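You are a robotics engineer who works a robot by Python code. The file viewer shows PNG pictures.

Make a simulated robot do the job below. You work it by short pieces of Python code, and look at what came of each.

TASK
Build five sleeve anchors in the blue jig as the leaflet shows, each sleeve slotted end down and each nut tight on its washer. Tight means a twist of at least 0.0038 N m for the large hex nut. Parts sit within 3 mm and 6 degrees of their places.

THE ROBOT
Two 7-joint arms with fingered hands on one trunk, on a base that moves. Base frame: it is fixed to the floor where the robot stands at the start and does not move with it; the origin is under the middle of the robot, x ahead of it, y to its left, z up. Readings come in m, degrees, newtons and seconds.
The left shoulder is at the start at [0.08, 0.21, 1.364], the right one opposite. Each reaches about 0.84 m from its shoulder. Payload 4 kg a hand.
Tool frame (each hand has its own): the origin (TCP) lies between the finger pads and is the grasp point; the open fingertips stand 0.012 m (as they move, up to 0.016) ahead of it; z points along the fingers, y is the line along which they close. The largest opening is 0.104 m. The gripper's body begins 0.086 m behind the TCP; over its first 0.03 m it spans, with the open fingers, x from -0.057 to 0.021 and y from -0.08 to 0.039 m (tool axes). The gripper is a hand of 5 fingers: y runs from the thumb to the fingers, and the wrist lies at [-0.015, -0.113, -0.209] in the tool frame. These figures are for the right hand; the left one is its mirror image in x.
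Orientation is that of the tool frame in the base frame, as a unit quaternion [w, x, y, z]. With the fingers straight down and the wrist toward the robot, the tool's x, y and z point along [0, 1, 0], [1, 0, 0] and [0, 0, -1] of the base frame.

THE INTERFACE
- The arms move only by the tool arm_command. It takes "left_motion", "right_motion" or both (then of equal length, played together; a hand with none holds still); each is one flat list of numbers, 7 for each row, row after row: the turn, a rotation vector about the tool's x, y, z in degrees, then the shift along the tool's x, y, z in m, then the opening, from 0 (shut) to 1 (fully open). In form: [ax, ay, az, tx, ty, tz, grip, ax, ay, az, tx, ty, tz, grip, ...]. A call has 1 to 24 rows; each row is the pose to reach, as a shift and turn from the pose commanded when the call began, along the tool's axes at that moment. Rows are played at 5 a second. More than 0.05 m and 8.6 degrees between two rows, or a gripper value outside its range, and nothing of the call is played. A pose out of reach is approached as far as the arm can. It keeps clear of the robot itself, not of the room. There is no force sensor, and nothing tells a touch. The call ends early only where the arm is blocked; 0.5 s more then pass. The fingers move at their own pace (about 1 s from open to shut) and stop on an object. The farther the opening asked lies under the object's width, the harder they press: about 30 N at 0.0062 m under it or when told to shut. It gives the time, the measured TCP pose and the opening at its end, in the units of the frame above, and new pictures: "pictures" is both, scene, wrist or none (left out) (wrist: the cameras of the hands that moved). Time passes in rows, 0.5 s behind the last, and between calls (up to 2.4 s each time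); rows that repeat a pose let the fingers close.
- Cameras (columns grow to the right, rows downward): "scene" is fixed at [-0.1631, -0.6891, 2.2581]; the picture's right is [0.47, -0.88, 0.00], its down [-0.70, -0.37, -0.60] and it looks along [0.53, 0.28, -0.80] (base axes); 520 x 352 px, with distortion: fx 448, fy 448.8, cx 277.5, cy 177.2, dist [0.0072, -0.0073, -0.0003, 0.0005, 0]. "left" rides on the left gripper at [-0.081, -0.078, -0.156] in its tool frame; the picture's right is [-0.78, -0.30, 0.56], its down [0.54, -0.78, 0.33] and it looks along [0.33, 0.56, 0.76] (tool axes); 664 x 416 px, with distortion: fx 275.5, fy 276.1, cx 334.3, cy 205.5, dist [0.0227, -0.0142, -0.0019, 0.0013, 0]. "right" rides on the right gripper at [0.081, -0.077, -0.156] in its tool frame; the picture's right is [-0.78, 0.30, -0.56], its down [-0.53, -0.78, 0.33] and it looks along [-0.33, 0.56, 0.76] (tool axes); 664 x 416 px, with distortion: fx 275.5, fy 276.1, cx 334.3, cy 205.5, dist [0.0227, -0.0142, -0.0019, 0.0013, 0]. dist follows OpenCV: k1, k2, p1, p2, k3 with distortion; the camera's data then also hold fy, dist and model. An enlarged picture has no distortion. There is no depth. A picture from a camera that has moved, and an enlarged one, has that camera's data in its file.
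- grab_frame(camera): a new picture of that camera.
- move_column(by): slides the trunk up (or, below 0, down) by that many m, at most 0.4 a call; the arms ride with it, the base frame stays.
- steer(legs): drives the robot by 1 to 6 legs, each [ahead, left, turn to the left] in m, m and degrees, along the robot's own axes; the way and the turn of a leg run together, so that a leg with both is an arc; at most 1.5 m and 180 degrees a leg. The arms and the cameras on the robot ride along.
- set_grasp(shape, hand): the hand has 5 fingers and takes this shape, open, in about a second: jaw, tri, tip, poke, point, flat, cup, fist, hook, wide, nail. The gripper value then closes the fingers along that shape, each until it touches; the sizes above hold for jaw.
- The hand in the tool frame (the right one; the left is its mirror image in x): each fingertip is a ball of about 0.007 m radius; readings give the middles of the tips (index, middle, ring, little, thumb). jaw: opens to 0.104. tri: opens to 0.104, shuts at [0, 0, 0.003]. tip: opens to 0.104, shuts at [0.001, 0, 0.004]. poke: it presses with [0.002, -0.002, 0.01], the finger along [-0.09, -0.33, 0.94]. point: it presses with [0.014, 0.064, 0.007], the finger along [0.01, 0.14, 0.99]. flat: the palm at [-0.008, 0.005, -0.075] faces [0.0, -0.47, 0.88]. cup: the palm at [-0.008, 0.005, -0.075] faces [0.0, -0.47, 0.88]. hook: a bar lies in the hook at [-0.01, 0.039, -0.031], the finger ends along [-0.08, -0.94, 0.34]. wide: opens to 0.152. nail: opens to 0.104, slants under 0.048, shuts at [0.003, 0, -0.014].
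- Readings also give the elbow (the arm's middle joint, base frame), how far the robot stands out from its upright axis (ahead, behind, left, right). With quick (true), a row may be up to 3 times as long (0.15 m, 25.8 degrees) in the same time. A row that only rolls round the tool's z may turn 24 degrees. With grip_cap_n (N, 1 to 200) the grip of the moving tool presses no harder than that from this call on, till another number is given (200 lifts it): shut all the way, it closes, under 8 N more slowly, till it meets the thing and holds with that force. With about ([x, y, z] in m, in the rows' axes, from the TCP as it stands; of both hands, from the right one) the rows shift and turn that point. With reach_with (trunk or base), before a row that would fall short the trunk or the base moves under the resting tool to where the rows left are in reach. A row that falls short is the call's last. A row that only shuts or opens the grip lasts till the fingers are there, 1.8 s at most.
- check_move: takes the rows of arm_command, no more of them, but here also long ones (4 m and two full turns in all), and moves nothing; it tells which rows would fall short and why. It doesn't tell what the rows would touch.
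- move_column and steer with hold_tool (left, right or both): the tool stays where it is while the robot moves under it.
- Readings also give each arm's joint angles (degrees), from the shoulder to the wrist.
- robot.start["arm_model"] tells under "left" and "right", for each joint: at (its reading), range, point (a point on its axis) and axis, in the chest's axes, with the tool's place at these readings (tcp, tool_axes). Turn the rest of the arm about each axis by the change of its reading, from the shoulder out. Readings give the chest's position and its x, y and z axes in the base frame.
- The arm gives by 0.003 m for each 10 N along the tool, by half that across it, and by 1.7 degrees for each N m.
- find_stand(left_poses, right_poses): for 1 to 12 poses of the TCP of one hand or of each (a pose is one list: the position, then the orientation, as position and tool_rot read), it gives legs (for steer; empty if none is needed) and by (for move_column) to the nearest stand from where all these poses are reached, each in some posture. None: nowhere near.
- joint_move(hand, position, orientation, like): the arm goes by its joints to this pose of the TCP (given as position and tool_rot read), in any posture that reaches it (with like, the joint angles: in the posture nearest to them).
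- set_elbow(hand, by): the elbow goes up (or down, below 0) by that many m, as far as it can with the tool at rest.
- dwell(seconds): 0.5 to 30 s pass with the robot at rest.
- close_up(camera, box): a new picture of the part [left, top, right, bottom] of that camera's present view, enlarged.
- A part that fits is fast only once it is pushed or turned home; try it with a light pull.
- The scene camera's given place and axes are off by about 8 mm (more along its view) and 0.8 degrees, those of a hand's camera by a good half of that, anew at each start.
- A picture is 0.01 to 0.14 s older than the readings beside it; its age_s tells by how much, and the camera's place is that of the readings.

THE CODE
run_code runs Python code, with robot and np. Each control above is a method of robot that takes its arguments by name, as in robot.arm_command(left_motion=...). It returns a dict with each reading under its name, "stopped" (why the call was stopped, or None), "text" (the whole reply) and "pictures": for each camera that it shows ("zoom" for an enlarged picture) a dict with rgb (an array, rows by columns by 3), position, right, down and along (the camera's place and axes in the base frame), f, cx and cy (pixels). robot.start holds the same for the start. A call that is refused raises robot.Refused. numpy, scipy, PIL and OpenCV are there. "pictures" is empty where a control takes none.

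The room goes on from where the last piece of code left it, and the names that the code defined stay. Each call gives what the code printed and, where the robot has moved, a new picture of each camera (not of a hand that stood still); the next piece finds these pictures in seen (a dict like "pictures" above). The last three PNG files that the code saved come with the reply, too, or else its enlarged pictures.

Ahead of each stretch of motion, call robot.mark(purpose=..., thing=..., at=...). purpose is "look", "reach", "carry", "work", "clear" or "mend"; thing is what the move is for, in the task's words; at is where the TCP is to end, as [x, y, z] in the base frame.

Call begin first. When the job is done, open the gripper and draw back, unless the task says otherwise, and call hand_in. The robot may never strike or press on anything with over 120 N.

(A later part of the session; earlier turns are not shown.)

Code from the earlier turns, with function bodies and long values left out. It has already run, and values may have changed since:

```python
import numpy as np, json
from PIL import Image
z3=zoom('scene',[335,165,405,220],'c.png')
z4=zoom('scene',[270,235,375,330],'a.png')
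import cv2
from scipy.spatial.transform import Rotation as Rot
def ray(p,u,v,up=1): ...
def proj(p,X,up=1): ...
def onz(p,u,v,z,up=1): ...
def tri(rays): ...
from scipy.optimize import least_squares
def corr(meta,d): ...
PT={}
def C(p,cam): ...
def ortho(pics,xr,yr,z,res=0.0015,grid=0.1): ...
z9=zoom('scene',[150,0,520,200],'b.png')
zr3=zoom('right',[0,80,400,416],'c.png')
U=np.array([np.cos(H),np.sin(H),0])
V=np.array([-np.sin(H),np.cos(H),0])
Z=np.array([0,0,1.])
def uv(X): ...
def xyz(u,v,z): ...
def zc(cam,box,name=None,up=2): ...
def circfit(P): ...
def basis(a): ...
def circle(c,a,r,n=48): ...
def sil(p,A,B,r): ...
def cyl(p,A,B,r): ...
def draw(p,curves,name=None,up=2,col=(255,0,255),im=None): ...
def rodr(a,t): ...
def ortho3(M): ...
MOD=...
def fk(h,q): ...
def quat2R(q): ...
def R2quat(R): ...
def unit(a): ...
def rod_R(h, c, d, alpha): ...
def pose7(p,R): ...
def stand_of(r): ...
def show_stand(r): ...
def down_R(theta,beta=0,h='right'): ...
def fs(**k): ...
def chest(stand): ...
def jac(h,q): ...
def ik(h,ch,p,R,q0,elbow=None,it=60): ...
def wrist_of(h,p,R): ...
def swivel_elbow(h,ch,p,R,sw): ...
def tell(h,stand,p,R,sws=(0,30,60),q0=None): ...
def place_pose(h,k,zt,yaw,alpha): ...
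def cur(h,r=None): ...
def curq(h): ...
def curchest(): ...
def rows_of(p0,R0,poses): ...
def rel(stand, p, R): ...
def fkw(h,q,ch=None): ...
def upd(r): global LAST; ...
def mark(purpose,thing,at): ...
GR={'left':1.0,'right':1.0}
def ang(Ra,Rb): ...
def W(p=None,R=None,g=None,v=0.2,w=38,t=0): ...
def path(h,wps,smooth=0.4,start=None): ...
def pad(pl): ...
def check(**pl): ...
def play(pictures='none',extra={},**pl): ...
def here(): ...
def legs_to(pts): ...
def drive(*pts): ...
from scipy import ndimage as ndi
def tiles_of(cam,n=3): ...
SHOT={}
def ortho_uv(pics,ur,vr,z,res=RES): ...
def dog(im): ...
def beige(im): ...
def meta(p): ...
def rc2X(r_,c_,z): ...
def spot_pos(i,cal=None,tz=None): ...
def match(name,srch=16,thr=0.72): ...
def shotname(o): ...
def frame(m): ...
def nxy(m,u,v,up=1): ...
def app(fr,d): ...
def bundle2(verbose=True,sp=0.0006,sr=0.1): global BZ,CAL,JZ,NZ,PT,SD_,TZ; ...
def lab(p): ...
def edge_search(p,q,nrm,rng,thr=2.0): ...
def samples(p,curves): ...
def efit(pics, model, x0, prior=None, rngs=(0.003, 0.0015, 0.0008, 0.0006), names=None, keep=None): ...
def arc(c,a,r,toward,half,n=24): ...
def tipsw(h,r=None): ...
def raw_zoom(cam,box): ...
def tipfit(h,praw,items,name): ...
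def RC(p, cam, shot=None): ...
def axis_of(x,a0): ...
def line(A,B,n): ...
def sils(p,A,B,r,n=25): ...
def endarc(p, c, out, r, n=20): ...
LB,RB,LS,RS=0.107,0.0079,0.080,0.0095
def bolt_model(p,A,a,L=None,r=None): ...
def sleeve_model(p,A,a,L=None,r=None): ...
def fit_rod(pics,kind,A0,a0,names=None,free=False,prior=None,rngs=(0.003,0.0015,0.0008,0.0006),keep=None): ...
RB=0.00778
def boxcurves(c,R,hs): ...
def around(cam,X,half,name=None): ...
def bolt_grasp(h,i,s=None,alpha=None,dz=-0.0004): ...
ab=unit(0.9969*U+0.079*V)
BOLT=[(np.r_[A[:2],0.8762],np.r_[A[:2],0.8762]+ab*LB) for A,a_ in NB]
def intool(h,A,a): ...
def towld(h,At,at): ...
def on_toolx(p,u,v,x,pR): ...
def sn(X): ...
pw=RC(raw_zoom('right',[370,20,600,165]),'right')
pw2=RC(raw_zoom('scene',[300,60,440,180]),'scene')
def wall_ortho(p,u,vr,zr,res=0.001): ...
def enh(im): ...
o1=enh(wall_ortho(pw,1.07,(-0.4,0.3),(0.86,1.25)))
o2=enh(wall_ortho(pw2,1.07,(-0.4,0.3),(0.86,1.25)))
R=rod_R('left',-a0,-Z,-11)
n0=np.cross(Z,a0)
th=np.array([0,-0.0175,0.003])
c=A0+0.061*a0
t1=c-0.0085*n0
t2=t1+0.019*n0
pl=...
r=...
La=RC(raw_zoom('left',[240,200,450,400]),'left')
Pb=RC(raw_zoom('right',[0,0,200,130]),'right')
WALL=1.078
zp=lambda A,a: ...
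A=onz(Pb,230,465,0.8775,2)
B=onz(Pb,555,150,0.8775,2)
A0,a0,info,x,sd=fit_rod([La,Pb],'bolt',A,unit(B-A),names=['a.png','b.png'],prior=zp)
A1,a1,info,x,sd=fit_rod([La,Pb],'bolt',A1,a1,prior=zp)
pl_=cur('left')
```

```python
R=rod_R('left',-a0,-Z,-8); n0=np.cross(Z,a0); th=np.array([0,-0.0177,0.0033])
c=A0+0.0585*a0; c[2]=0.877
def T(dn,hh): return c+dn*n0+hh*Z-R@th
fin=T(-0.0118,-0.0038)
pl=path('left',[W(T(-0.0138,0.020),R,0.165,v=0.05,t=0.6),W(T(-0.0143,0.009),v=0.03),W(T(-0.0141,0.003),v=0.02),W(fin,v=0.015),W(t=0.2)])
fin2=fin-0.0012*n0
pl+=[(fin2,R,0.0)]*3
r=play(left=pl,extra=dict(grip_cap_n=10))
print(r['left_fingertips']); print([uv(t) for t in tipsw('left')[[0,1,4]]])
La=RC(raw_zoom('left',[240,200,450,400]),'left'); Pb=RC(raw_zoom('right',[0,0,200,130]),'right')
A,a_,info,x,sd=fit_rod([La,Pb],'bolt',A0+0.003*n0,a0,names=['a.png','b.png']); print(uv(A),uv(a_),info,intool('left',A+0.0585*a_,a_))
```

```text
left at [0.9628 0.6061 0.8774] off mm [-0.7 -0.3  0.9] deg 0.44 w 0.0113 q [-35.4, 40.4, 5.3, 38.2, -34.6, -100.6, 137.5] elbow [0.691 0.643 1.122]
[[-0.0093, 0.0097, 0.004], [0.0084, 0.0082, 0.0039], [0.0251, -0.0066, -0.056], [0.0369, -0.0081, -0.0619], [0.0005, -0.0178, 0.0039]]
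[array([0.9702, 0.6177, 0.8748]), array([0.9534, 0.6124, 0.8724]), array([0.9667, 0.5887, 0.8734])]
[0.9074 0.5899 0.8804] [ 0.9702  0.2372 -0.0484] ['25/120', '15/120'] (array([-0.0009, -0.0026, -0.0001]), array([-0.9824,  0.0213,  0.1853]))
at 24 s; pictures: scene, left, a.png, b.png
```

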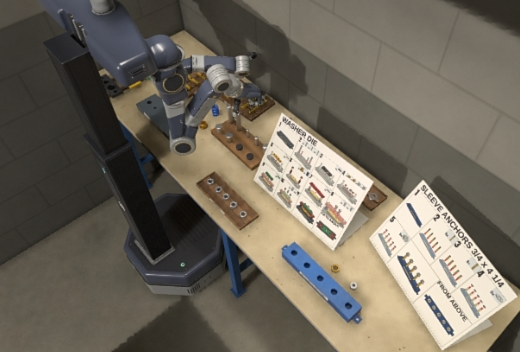

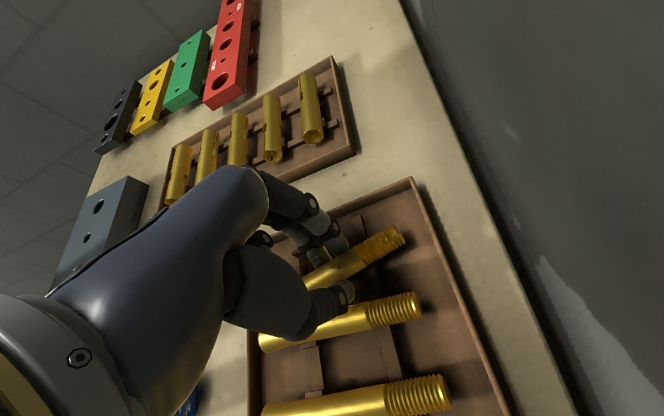

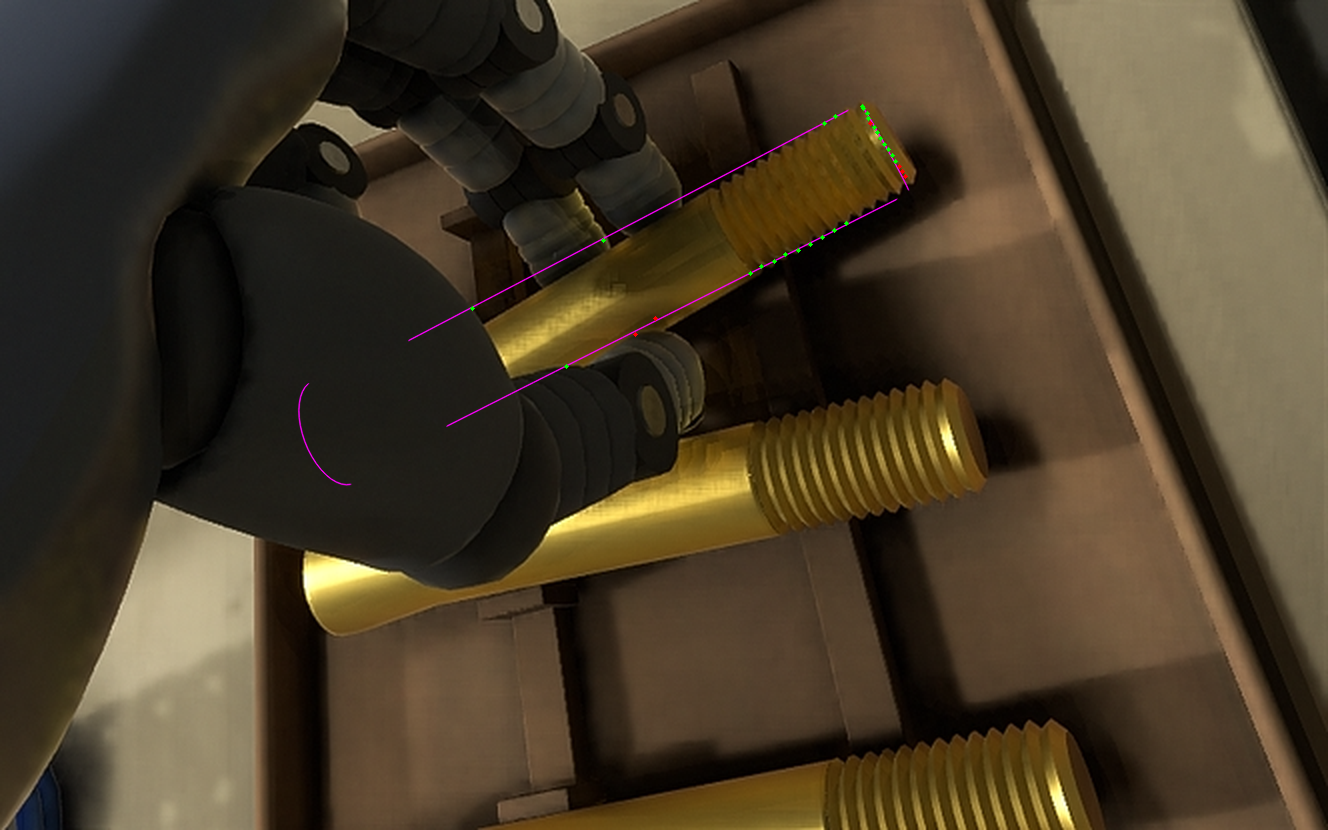

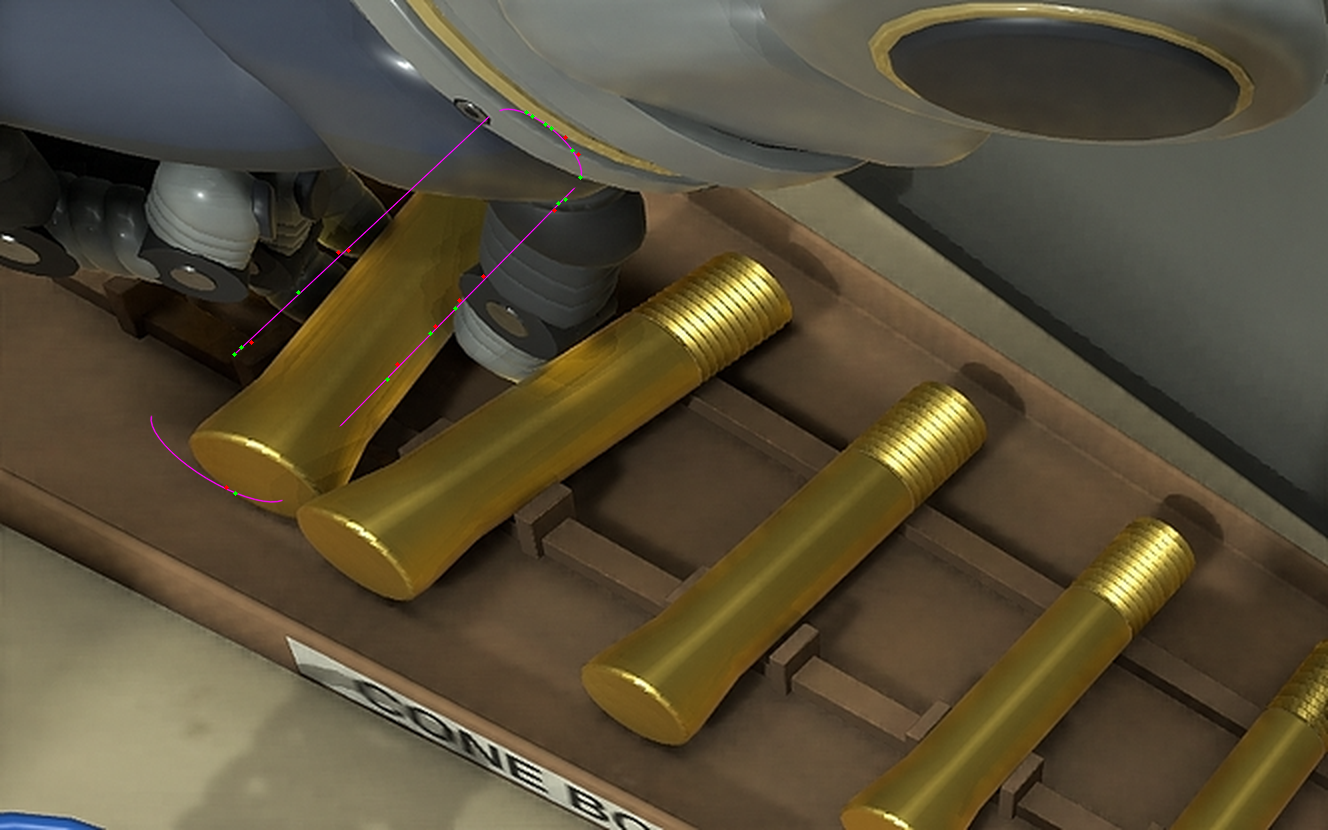

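```python
mark('carry','cone bolt',np.r_[PT['h1'][:2],0.945])
p,R=cur('left')
r=play(left=path('left',[W(p+0.010*Z+0.001*n0,v=0.025),W(p+0.035*Z-0.004*U,v=0.06)]))
print(r['left_fingertips'])
La=RC(raw_zoom('left',[240,190,450,390]),'left'); Pb=RC(raw_zoom('right',[0,0,200,130]),'right'); draw(La,[],'a.png'); _=draw(Pb,[],'b.png')
```

```text
left at [0.9592 0.6066 0.9114] off mm [ 0.4  0.5 -1. ] deg 0.16 w 0.0092 q [-35.9, 38.9, 4.9, 47.2, -35.1, -107.0, 133.7] elbow [0.684 0.646 1.117]
[[-0.0088, 0.009, 0.0044], [0.0092, 0.0081, 0.0043], [0.0258, -0.0051, -0.0648], [0.037, -0.0065, -0.0702], [-0.0009, -0.0177, 0.003]]
at 26 s; pictures: scene, left, a.png, b.png
```

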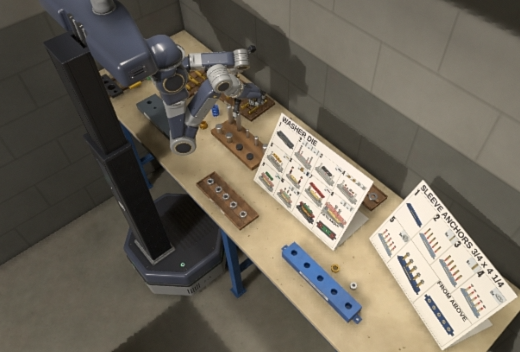

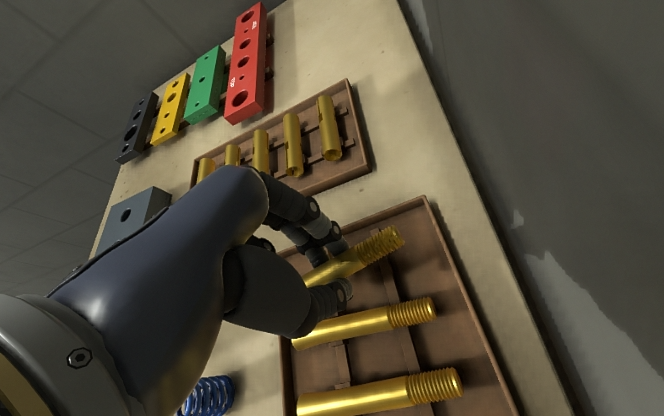

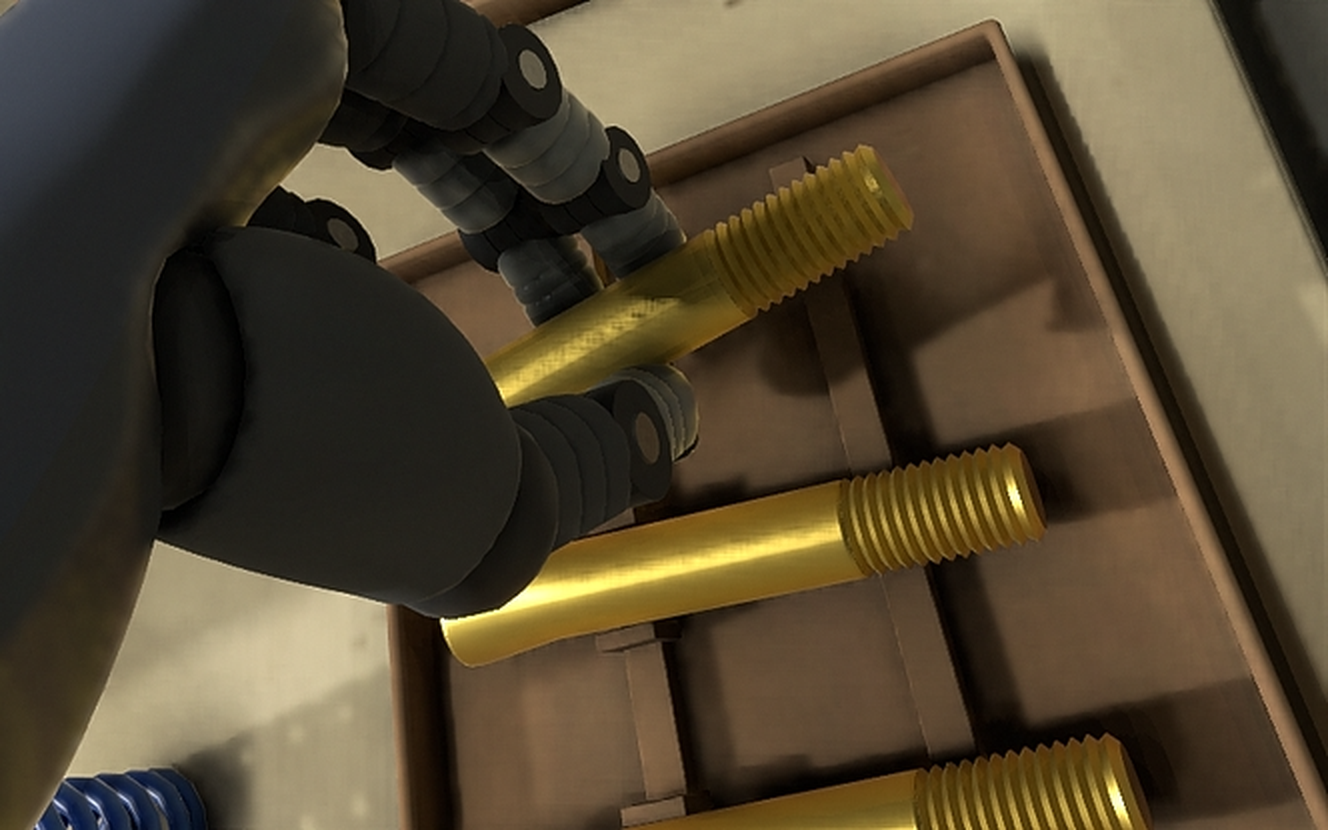

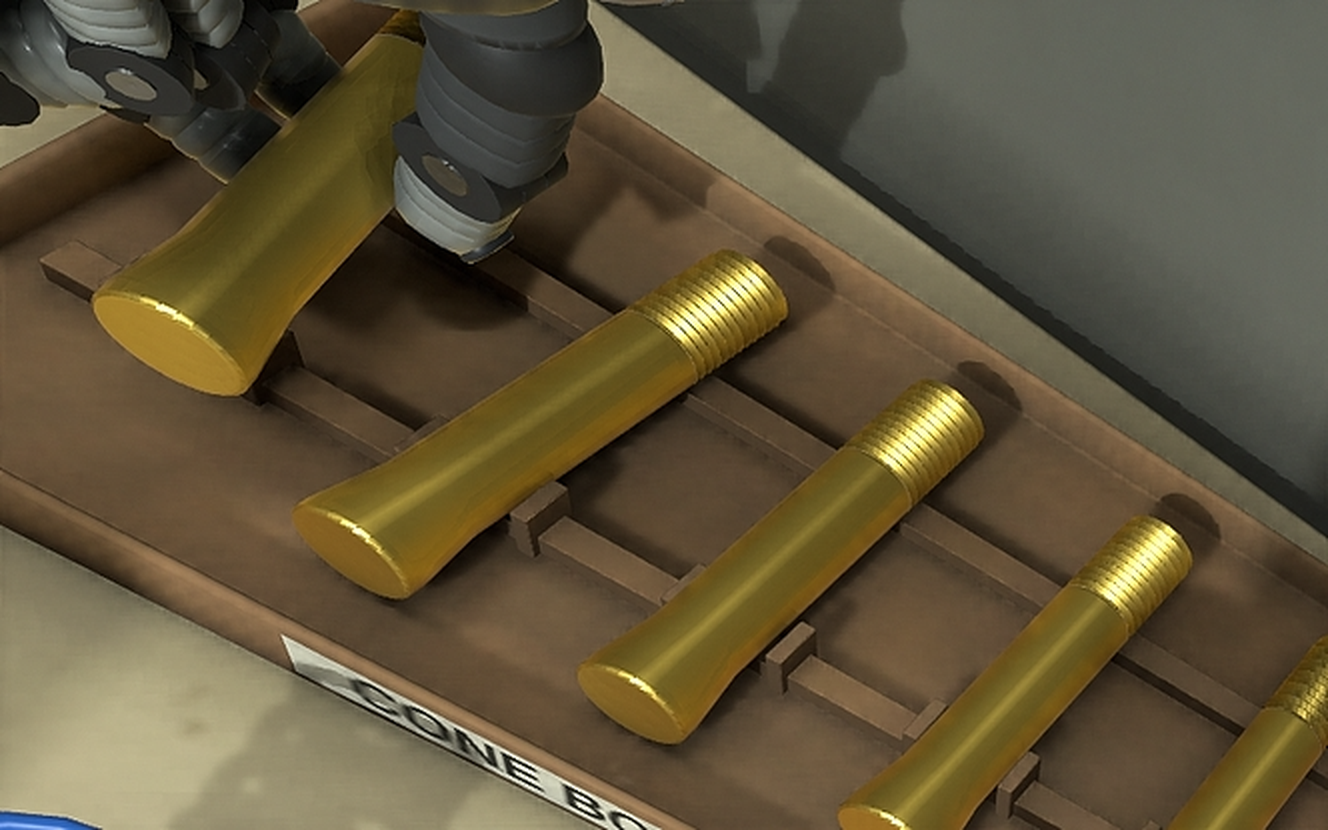

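```python
def gold(p):
    if '_gold' not in p:
        f=ndi.gaussian_filter(p['rgb'].astype(np.float32),(0.7,0.7,0)); p['_gold']=(f[...,1]-f[...,2])/(f.sum(2)+20)
    return p['_gold']
def gsamp(p,xy): return ndi.map_coordinates(gold(p),[xy[...,1],xy[...,0]],order=1,mode='nearest')
def gold_edges(p,q,nout,rng):
    t=np.arange(-rng,rng+0.01,0.5); G=gsamp(p,q[:,None,:]+t[None,:,None]*nout[:,None,:]); ins=G>0.2
    tr=ins[:,:-1]&~ins[:,1:]; cost=np.where(tr,np.abs(t[:-1])[None,:],1e9); k=cost.argmin(1); ok=cost.min(1)<1e8
    h_,w_=p['rgb'].shape[:2]; e=q+(t[k]+0.25)[:,None]*nout
    ok&=(e[:,0]>2)&(e[:,0]<w_-3)&(e[:,1]>2)&(e[:,1]<h_-3); return e,ok
def fit_gold(pics,kind,A0,a0,names=None,prior=None,rngs=(0.006,0.003,0.0015),fine=(0.0007,0.0005),sp=0.005,model=None,mask=None):
    f=model or (bolt_model if kind=='bolt' else sleeve_model); L=LB if kind=='bolt' else LS
    def pose(x): a=axis_of(x[3:5]*10,a0); return A0+x[:3]+0.5*L*(a0-a),a
    x=np.zeros(5)
    for st_,rg in enumerate(list(rngs)+list(fine)):
        data=[]; A,a=pose(x)
        for k,p in enumerate(pics):
            cs=f(p,A,a); q,n=samples(p,cs); X=np.vstack(cs); inn=A+np.clip((X-A)@a,0.012,L-0.012)[:,None]*a
            n*=np.sign(((q-proj(p,inn))*n).sum(1))[:,None]; sc_=p['f']/((X.mean(0)-p['position'])@p['along'])
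            if st_<len(rngs): e,ok=gold_edges(p,q,n,max(3,rg*sc_))
            else:
                e,ok=edge_search(p,q,n,max(2.5,rg*sc_),thr=1.2); d=max(2.5,0.0007*sc_); ok&=(gsamp(p,e-d*n)>0.17)&(gsamp(p,e+d*n)<0.2)
            if mask: ok&=mask(p,X,k)
            data.append((e,n,ok,sc_))
        def res(x):
            A,a=pose(x); r=[x/sp]
            for p,(e,n,ok,sc_) in zip(pics,data): r.append((((proj(p,np.vstack(f(p,A,a)))-e)*n).sum(1))[ok]/sc_/max(0.00012,rg/8))
            r=np.concatenate(r); r=np.sign(r)*np.sqrt(np.log1p(r*r))
            return np.r_[r,prior(A,a)] if prior else r
        s=least_squares(res,x,x_scale=0.001); x=s.x
    A,a=pose(x); info=[]
    for k,(p,(e,n,ok,sc_)) in enumerate(zip(pics,data)):
        d=np.abs(((proj(p,np.vstack(f(p,A,a)))-e)*n).sum(1))/sc_; good=ok&(d<0.00025); info.append(f'{good.sum()}/{ok.sum()}')
        if names and k<len(names) and names[k]:
            im=draw(p,f(p,A,a))
            for b,g_ in zip(e[ok],good[ok]): cv2.circle(im,(int(round(b[0]*2+.5)),int(round(b[1]*2+.5))),2,(0,255,0) if g_ else (255,0,0),-1)
            Image.fromarray(im).save(names[k])
    return A,a,info
def bolt_model(p,A,a,L=None,r=None):
    L=L or LB; r=r or RB
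    return sils(p,A+0.020*a,A+0.078*a,r,36)+sils(p,A+0.081*a,A+0.104*a,r-0.0002,10)+[endarc(p,A+0.0003*a,-a,0.0093),endarc(p,A+(L-0.0006)*a,a,r-0.0006)]
RB=0.00785
A,a_=towld('left',np.array([0.057,-0.0075,-0.008]),unit([-0.99,0.07,0.13]))
A,a_,info=fit_gold([La,Pb],'bolt',A,a_,names=['a.png','b.png']); print(uv(A),uv(a_),info); At,at=intool('left',A,a_); print(At,at,At-at*At[0]/at[0])
HELD={'left':(At,at)}
A2,a2,info=fit_gold([La],'bolt',A,a_); At,at=intool('left',A2,a2); print('own camera only',At,at,At-at*At[0]/at[0],info)
```

```text
[0.906  0.5883 0.9097] [ 0.9596  0.2787 -0.0381] ['25/43', '72/79']
[ 0.0556 -0.0063 -0.006 ] [-0.9825  0.0623  0.1753] [ 0.     -0.0028  0.0039]
own camera only [ 0.0562 -0.0057 -0.0036] [-0.9768  0.0783  0.1994] [ 0.     -0.0012  0.0079] ['35/41']
at 26 s; pictures: a.png, b.png
```

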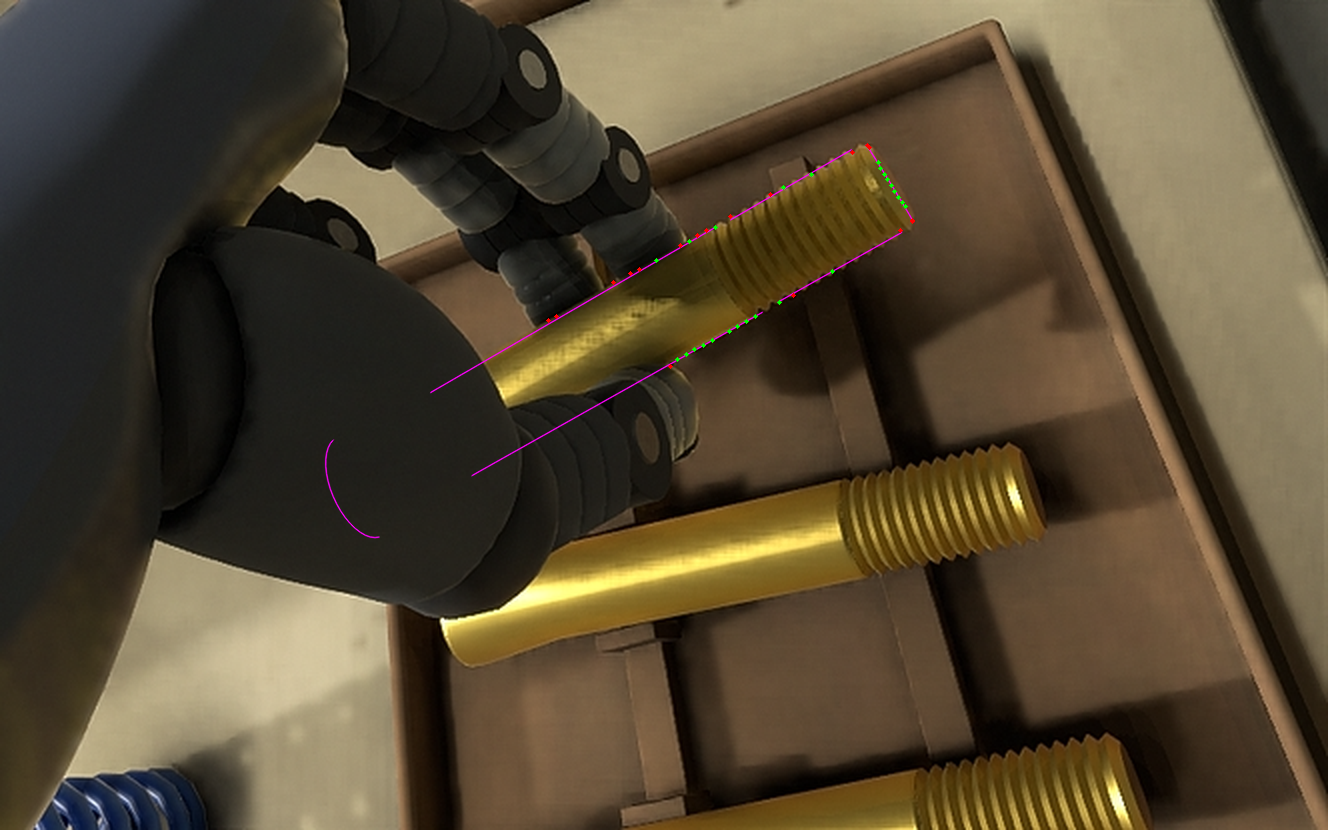

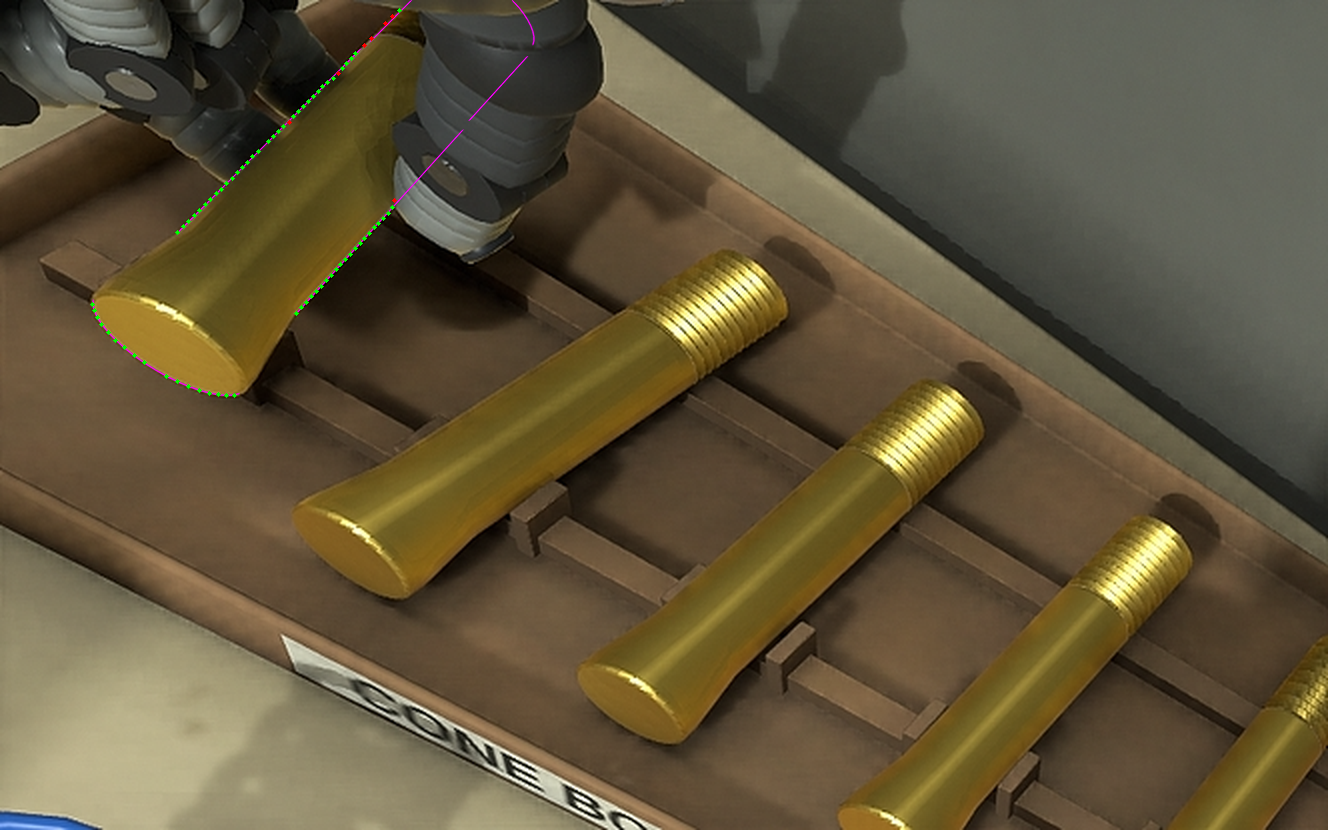

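```python
def caps(a,b,r,r2=None):
    a,b=np.array(a,float),np.array(b,float); r2=r2 or r; n=max(2,int(np.linalg.norm(b-a)/(0.7*min(r,r2)))+1); t=np.linspace(0,1,n)[:,None]
    return np.c_[a+t*(b-a),r+t*(r2-r)]
def hand_spheres(h,g):
    yo=0.007+max(g,0.15)*0.052; k=(yo-0.0235)
    S=[]
    for x in (0.009,-0.010):
        S+=[caps((x,yo,0.003),(x,yo+0.007,-0.0095),0.007,0.008),caps((x,yo+0.007,-0.0095),(x,0.038+0.6*k,-0.034),0.008,0.009),caps((x,0.038+0.6*k,-0.034),(x,0.028,-0.07),0.009,0.012)]
    S+=[caps((0,-yo,0.003),(0,-yo-0.01,-0.02),0.007,0.01),caps((0,-yo-0.01,-0.02),(0,-0.042-0.4*k,-0.055),0.01,0.014),caps((0,-0.042-0.4*k,-0.055),(0,-0.035,-0.1),0.014,0.02)]
    S+=[caps((-0.027,0.022,-0.038),(-0.027,-0.005,-0.05),0.009),caps((-0.042,0.016,-0.045),(-0.038,-0.008,-0.058),0.009),caps((-0.027,0.022,-0.038),(-0.027,0.025,-0.07),0.01),caps((-0.042,0.016,-0.045),(-0.044,0.015,-0.07),0.01)]
    for x in (0.003,-0.017,-0.037): S.append(caps((x,0.018,-0.08),(x,-0.035,-0.12),0.02))
    S+=[caps((-0.015,-0.062,-0.141),(-0.015,-0.085,-0.171),0.04),np.array([[0.081,-0.077,-0.156,0.022]]),caps((0.02,-0.09,-0.17),(0.081,-0.077,-0.156),0.008)]
    S=np.vstack(S)
    if h=='left': S[:,0]*=-1
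    return S
def arm_spheres(h,ch,q,g,held=None):
    pc,Rc=ch; p,R,P,A=fk(h,q); p=Rc@p+pc; R=Rc@R; P=P@Rc.T+pc; A=A@Rc.T
    Hs=hand_spheres(h,g); Hs=np.c_[Hs[:,:3]@R.T+p,Hs[:,3]]
    D={'hand':Hs,'wrist':caps(P[5]-0.015*A[5],P[5]+0.015*A[5],0.05),'fore':caps(P[4],P[5],0.042),'elbow':caps(P[3]-0.01*A[3],P[3]+0.01*A[3],0.055),'upper':caps(P[1],P[3],0.05)}
    if held is not None: At,at,L,r=held; D['held']=caps(p+R@(At+r*at),p+R@(At+(L-r)*at),r)
    return D
TR=np.c_[U,V,Z]
def bx(u0,u1,v0,v1,z0,z1): return (xyz((u0+u1)/2,(v0+v1)/2,(z0+z1)/2),TR,np.array([u1-u0,v1-v0,z1-z0])/2)
def panel(bl,br,top):
    ex=unit(br-bl); ey=unit((top-bl)-ex*((top-bl)@ex)); Lx=np.linalg.norm(br-bl); Ly=(top-bl)@ey
    return (bl+ex*Lx/2+ey*Ly/2,np.c_[ex,ey,np.cross(ex,ey)],np.array([Lx/2,Ly/2,0.003]))
Z3,Z4,ZR3=RC(z3,'scene'),RC(z4,'scene'),RC(zr3,'right','R0')
c1tr=tri([ray(Z3,569,216,2),ray(ZR3,1308,124,2)])[0]; c1br=onz(Z4,603,117,TZ,2); c1bl=PT['t_card']; print('card1',uv(c1bl),uv(c1br),uv(c1tr))
pcard=RC(raw_zoom('scene',[365,170,520,352]),'scene')
c2bl=onz(pcard,155,132,TZ); c2br=onz(pcard,296,350,TZ); e=unit(c2br-c2bl)
def on_end(q,P):
    o,d=ray(pcard,*q); return o+d*((P-o)@e)/(d@e)
c2tl=on_end((261,19),c2bl); c2tr=on_end((443,245),c2br); print('card2',uv(c2bl),uv(c2br),uv(c2tl),uv(c2tr))
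c2tl=onz(pcard,261,19,c2tl[2]); 
ENV={'table':bx(0.473,1.08,-0.83,1.15,0.80,TZ),'wall':bx(WALL,1.3,-2,2,0,2.5),'lwall':bx(-1,2,1.155,1.4,0,2.5),
 'card1':panel(c1bl,c1br,c1tr),'card2':panel(c2bl,c2br,c2tl),'posts':bx(0.81,0.835,0.365,0.45,TZ,0.977),'block':bx(0.728,0.855,0.187,0.48,TZ,0.927),
 'spring':bx(0.80,0.835,0.525,0.565,TZ,0.912),'die':bx(0.58,0.69,0.5,0.83,TZ,0.90),'plates':bx(0.52,0.88,0.865,1.15,TZ,0.90),
 'jig':bx(0.563,0.623,-0.482,-0.169,TZ,JZ),'nuttray':bx(0.52,0.612,0.0,0.28,TZ,0.887)}
def boxd(S,b):
    c,Rb,hs=b; d=np.abs((S[:,:3]-c)@Rb)-hs; return np.linalg.norm(np.maximum(d,0),axis=1)+np.minimum(d.max(1),0)-S[:,3]
HL={'left':None,'right':None}
def clear(pl,ch=None,q0=None,sw={'left':0,'right':0},skip=(),show=0.05,qs=None):
    ch=ch or curchest(); pl,n=pad(pl); q={h:(q0 or {}).get(h,curq(h)) for h in ('left','right')}; worst={}; QQ={h:[] for h in pl}
    for i in range(n):
        D={}
        for h in ('left','right'):
            g=GR[h]
            if h in pl:
                p,R,g=pl[h][i]
                if qs and h in qs: q[h]=qs[h][min(i,len(qs[h])-1)]
                else:
                    q[h],err,_=ik(h,ch,p,R,q[h],swivel_elbow(h,ch,p,R,sw[h])[0],it=30)
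                    if err>0.002: worst[(h,'ik','')]=min(worst.get((h,'ik',''),(1,0)),(-err,i))
                QQ[h].append(q[h])
            D[h]=arm_spheres(h,ch,q[h],g,HL[h])
            if h in pl:
                for part,S in D[h].items():
                    for en,b in ENV.items():
                        if en in skip: continue
                        k=(h,part,en); worst[k]=min(worst.get(k,(9,0)),(boxd(S,b).min(),i))
        for a,Sa in D['left'].items():
            for b,Sb_ in D['right'].items():
                d=(np.linalg.norm(Sa[:,None,:3]-Sb_[None,:,:3],axis=2)-Sa[:,None,3]-Sb_[None,:,3]).min(); k=('L',a,'R '+b); worst[k]=min(worst.get(k,(9,0)),(d,i))
    print('clearance:',[(' '.join(k),round(d*1000),i) for k,(d,i) in sorted(worst.items(),key=lambda t:t[1]) if d<show]); return QQ
def held_pose(h,k,zbot,yaw,held=None,base=None):
    # tool pose that stands the held rod upright over hole k with its lower end at zbot
    At,at=held or HELD[h]; zt=unit(np.array([0,0,1.])-at*at[2]); d=np.cos(np.radians(yaw))*U+np.sin(np.radians(yaw))*V
    R=np.c_[Z,d,np.cross(Z,d)]@np.c_[at,zt,np.cross(at,zt)].T; c=np.r_[(HOLE[k] if base is None else base)[:2],zbot]
    return c-R@At,R
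HOLE=[PT[f'h{k}'].copy() for k in range(5)]; print([uv(x) for x in HOLE])
HELD['left']=(np.array([0.0556,-0.0076,-0.0094]),unit([-0.9825,0.0623,0.1753])); HL['left']=(*HELD['left'],LB,0.009)
SJ=(0.10,-0.30,0,1.3633); QB=np.radians([-30,5,0,60,60,60,45])
pL=held_pose('left',0,JZ+0.06,-10); tell('left',SJ,*pL,sws=(0,),q0=QB); tell('left',SJ,*held_pose('left',0,JZ-0.012,-10),sws=(0,),q0=QB)
pR=(xyz(0.56,-0.47,1.02),rod_R('right',-Z,np.cos(np.radians(70))*U+np.sin(np.radians(70))*V,-8)); tell('right',SJ,*pR,sws=(0,),q0=QB)
CAMT={'left':(np.array([-0.081,-0.078,-0.156]),ortho3(np.c_[[-0.78,-0.30,0.56],[0.54,-0.78,0.33],[0.33,0.56,0.76]])),'right':(np.array([0.081,-0.077,-0.156]),ortho3(np.c_[[-0.78,0.30,-0.56],[-0.53,-0.78,0.33],[-0.33,0.56,0.76]]))}
def vcam(h,p,R):
    t,Rm=CAMT[h]; M=R@Rm; return dict(position=p+R@t,right=M[:,0],down=M[:,1],along=M[:,2],f=275.5,cx=334.3,cy=205.5)
print(proj(vcam('right',*pR),[HOLE[0],HOLE[0]+0.03*Z,HOLE[0]+0.1*Z,HOLE[1]]).round(0))
```

```text
card1 [0.7073 0.1461 0.8602] [ 0.716  -0.2739  0.8595] [ 0.8631 -0.2721  1.1246]
card2 [ 0.8454 -0.3235  0.8595] [ 0.715  -0.7247  0.8595] [ 0.9901 -0.3705  1.1185] [ 0.8563 -0.7706  1.1244]
[array([ 0.5959, -0.2001,  0.894 ]), array([ 0.5957, -0.2619,  0.894 ]), array([ 0.5957, -0.3245,  0.894 ]), array([ 0.5955, -0.3862,  0.894 ]), array([ 0.5956, -0.4481,  0.894 ])]
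  left sw0 d=0.492 err=0.0 q=[-40.   2.  -2.  62.  72.  77.  33.] elbow=[ 0.171 -0.083  1.063] wrist=[ 0.378 -0.271  0.952]
  left sw0 d=0.554 err=0.0 q=[-43.  10.   0.  38.  69.  82.  48.] elbow=[ 0.202 -0.112  1.065] wrist=[ 0.378 -0.272  0.88 ]
  right sw0 d=0.454 err=0.0 q=[ 26.  -6.   3.  74. -72.  66. 158.] elbow=[ 0.132 -0.486  1.067] wrist=[ 0.383 -0.624  0.976]
[[314. 378.]
 [296. 371.]
 [251. 353.]
 [336. 365.]]
at 26 s; pictures: 198_zoom.png
```

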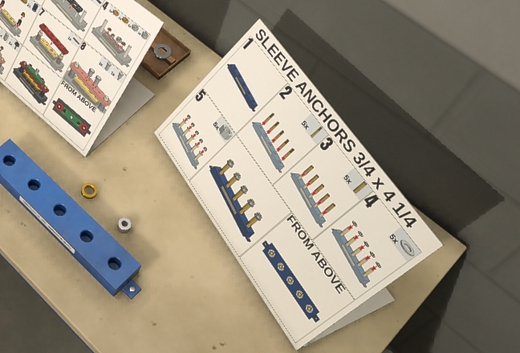

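```python
def solve_wr(h,ch,p,w,q0,sw=0):
    # joints 1-4 for TCP position p with the wrist joints w given and the elbow at swivel sw
    pc,Rc=ch; lo,hi=MOD[h]['rng'].T
    def res(a):
        q=np.r_[a,w]; pp,R,P,A=fk(h,q); pp=Rc@pp+pc; E,_=swivel_elbow(h,ch,pp,Rc@R,sw)
        return np.r_[(pp-p)*100,(Rc@P[3]+pc-E)*10,(a-q0[:4])*0.05]
    s=least_squares(res,np.clip(q0[:4],lo[:4]+.01,hi[:4]-.01),bounds=(lo[:4],hi[:4])); q=np.r_[s.x,w]
    return (q,)+fkw(h,q,ch)
def wr_wps(h,ch,qa,pts,wb,n=10,g=None,Rend=None,**kw):
    pts=np.array(pts); d=np.r_[0,np.cumsum(np.linalg.norm(np.diff(pts,axis=0),axis=1))]; d/=d[-1]; out=[]; q=qa
    for t in np.linspace(0,1,n+1)[1:]:
        p=np.array([np.interp(t,d,pts[:,j]) for j in range(3)]); q,pp,R=solve_wr(h,ch,p,qa[4:]+t*(wb-qa[4:]),q); out.append(W(p,R,g,**kw))
    if Rend is not None: out[-1]['R']=Rend
    return out,q
def rob(x,y,z,ch=None):
    pc,Rc=ch or curchest(); p=pc+Rc@np.array([x,y,0]); p[2]=z; return p
ALB=-8; SBOLT=0.0605
def bolt_grasp(h,i,s=None,alpha=None,dz=-0.004,dy=0.0015):
    A,B=BOLT[i]; a=unit(B-A); R=rod_R(h,-a,-Z,ALB if alpha is None else alpha)
    return A+(s or SBOLT)*a+dz*Z-0.0035*R[:,2]+dy*R[:,1],R
BOLT=[(np.r_[A[:2],0.8768],np.r_[B[:2],0.8768]) for A,B in BOLT]
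ch=curchest()
WC=np.radians([20,-40,75])
qL,pL_,RL_=solve_wr('left',ch,rob(0.42,0.27,1.02),WC,curq('left')); print(np.degrees(qL),TR.T@RL_)
g4=bolt_grasp('right',4)
p,R=cur('left')
plL=path('left',[W(p+0.045*Z-0.02*U+0.02*V,R,v=0.12),W(pL_,RL_)])
pr,Rr=cur('right')
Rmid=bolt_grasp('right',4,alpha=-22)[1]
plR=path('right',[W(t=0.8),W(g4[0]+0.10*Z-0.035*U,Rmid,0.24),W(g4[0]+0.028*Z-0.002*U,g4[1],v=0.12)])
QQ=clear(dict(left=plL,right=plR)); check(left=plL,right=plR)
for h in QQ: print(np.degrees(np.array(QQ[h]))[::3].round(0))
```

```text
[ 24.0999 -26.2664  -0.0028 118.7453  20.     -40.      75.    ] [[-0.5313  0.2969  0.7935]
 [-0.2479  0.8411 -0.4807]
 [-0.8101 -0.4521 -0.3732]]
clearance: [('left ik ', -3, 2), ('left hand wall', 25, 0), ('right hand wall', 29, 20), ('right hand table', 33, 20), ('left hand table', 46, 0), ('left held table', 46, 0), ('right hand posts', 46, 11)]
21 rows: every row is in reach
[[ -34.   39.    0.   48.  -32. -108.  134.]
 [ -32.   28.    1.   73.  -35. -114.  126.]
 [ -25.    5.    1.  104.  -33.  -97.  123.]
 [  -3.  -18.   -0.  119.  -18.  -60.  113.]
 [  24.  -26.   -0.  119.   20.  -40.   75.]
 [  24.  -26.   -0.  119.   20.  -40.   75.]
 [  24.  -26.   -0.  119.   20.  -40.   75.]]
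[[  18.    4.   14.  141.   19. -111.  -20.]
 [  27.    3.    5.  141.   20. -111.  -19.]
 [  15.   -6.   -2.  140.    2.  -95.    3.]
 [ -12.   -7.   -1.  130.  -25.  -88.   45.]
 [ -22.    2.   -6.  113.  -40.  -95.   81.]
 [ -34.   15.   -0.   91.  -44. -102.  110.]
 [ -31.   26.   -0.   68.  -39. -100.  116.]]
at 26 s; pictures: scene
```

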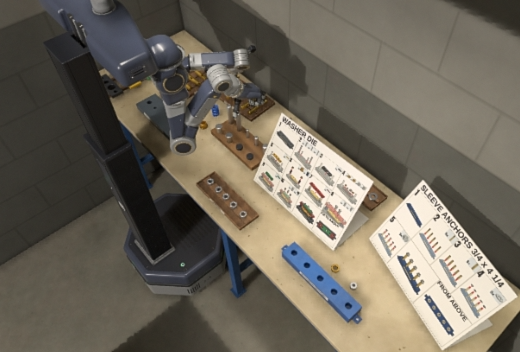

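```python
def blend(Ra,Rb,t): return Ra@Rot.from_rotvec(t*Rot.from_matrix(Ra.T@Rb).as_rotvec()).as_matrix()
WC=np.radians([10,-38,82])
qL,pL_,RL_=solve_wr('left',ch,rob(0.46,0.24,1.0),WC,curq('left')); print(np.degrees(qL))
plL=path('left',[W(p+0.04*Z-0.005*U+0.02*V,blend(R,RL_,0.2),v=0.12),W(pL_,RL_)])
plR=path('right',[W(t=0.6),W(g4[0]+0.11*Z-0.035*U,Rmid,0.24),W(g4[0]+0.028*Z-0.002*U,g4[1],v=0.12)])
QQ=clear(dict(left=plL,right=plR))
if check(left=plL,right=plR):
    mark('reach','cone bolt',g4[0]); r=play(left=plL,right=plR)
print(r['left_fingertips'],r['right_fingertips'])
SHOT['R3']=('right',tiles_of('right')); match('R3')
pr=raw_zoom('right',[270,190,400,350]); Image.fromarray(draw(C(pr,'right'),[t[None] for t in tipsw('right')])).save('b.png')
Ra=RC(raw_zoom('right',[200,190,440,400]),'right'); draw(Ra,bolt_model(Ra,BOLT[4][0],ab)+bolt_model(Ra,BOLT[3][0],ab),'a.png')
La=RC(raw_zoom('left',[300,210,410,310]),'left'); _=draw(La,bolt_model(La,*towld('left',*HELD['left'])),'c.png')
```

```text
[ 13.3558 -19.0003   0.0186 111.4645  10.     -38.      82.    ]
clearance: [('left hand wall', 28, 0), ('right hand wall', 29, 20), ('right hand table', 33, 20), ('left hand table', 46, 0), ('left held table', 47, 0)]
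21 rows: every row is in reach
left at [0.9265 0.7783 1.001 ] off mm [-1.6  0.3  1. ] deg 0.39 w 0.0088 q [-20.5, -22.1, 23.6, 112.2, 2.2, -37.2, 102.1] elbow [0.419 0.787 1.092]
right at [0.9746 0.4325 0.9034] off mm [-0.2  0.5 -0.9] deg 0.31 w 0.0245 q [-23.2, 30.0, -11.4, 59.7, -30.8, -100.1, 118.2] elbow [0.671 0.379 1.093]
[[-0.0092, 0.0088, 0.0042], [0.0092, 0.0081, 0.0043], [0.0247, -0.0041, -0.0653], [0.037, -0.0065, -0.0702], [-0.0004, -0.0159, 0.0031]] [[0.0093, 0.0194, 0.0036], [-0.0094, 0.0204, 0.0035], [-0.0253, -0.0069, -0.055], [-0.0371, -0.0073, -0.0609], [-0.0002, -0.0205, 0.0033]]
R3 4 offset mm [0.41 5.35] spread [0.77 0.99]
at 32 s; pictures: scene, right, left, b.png, a.png, c.png
```

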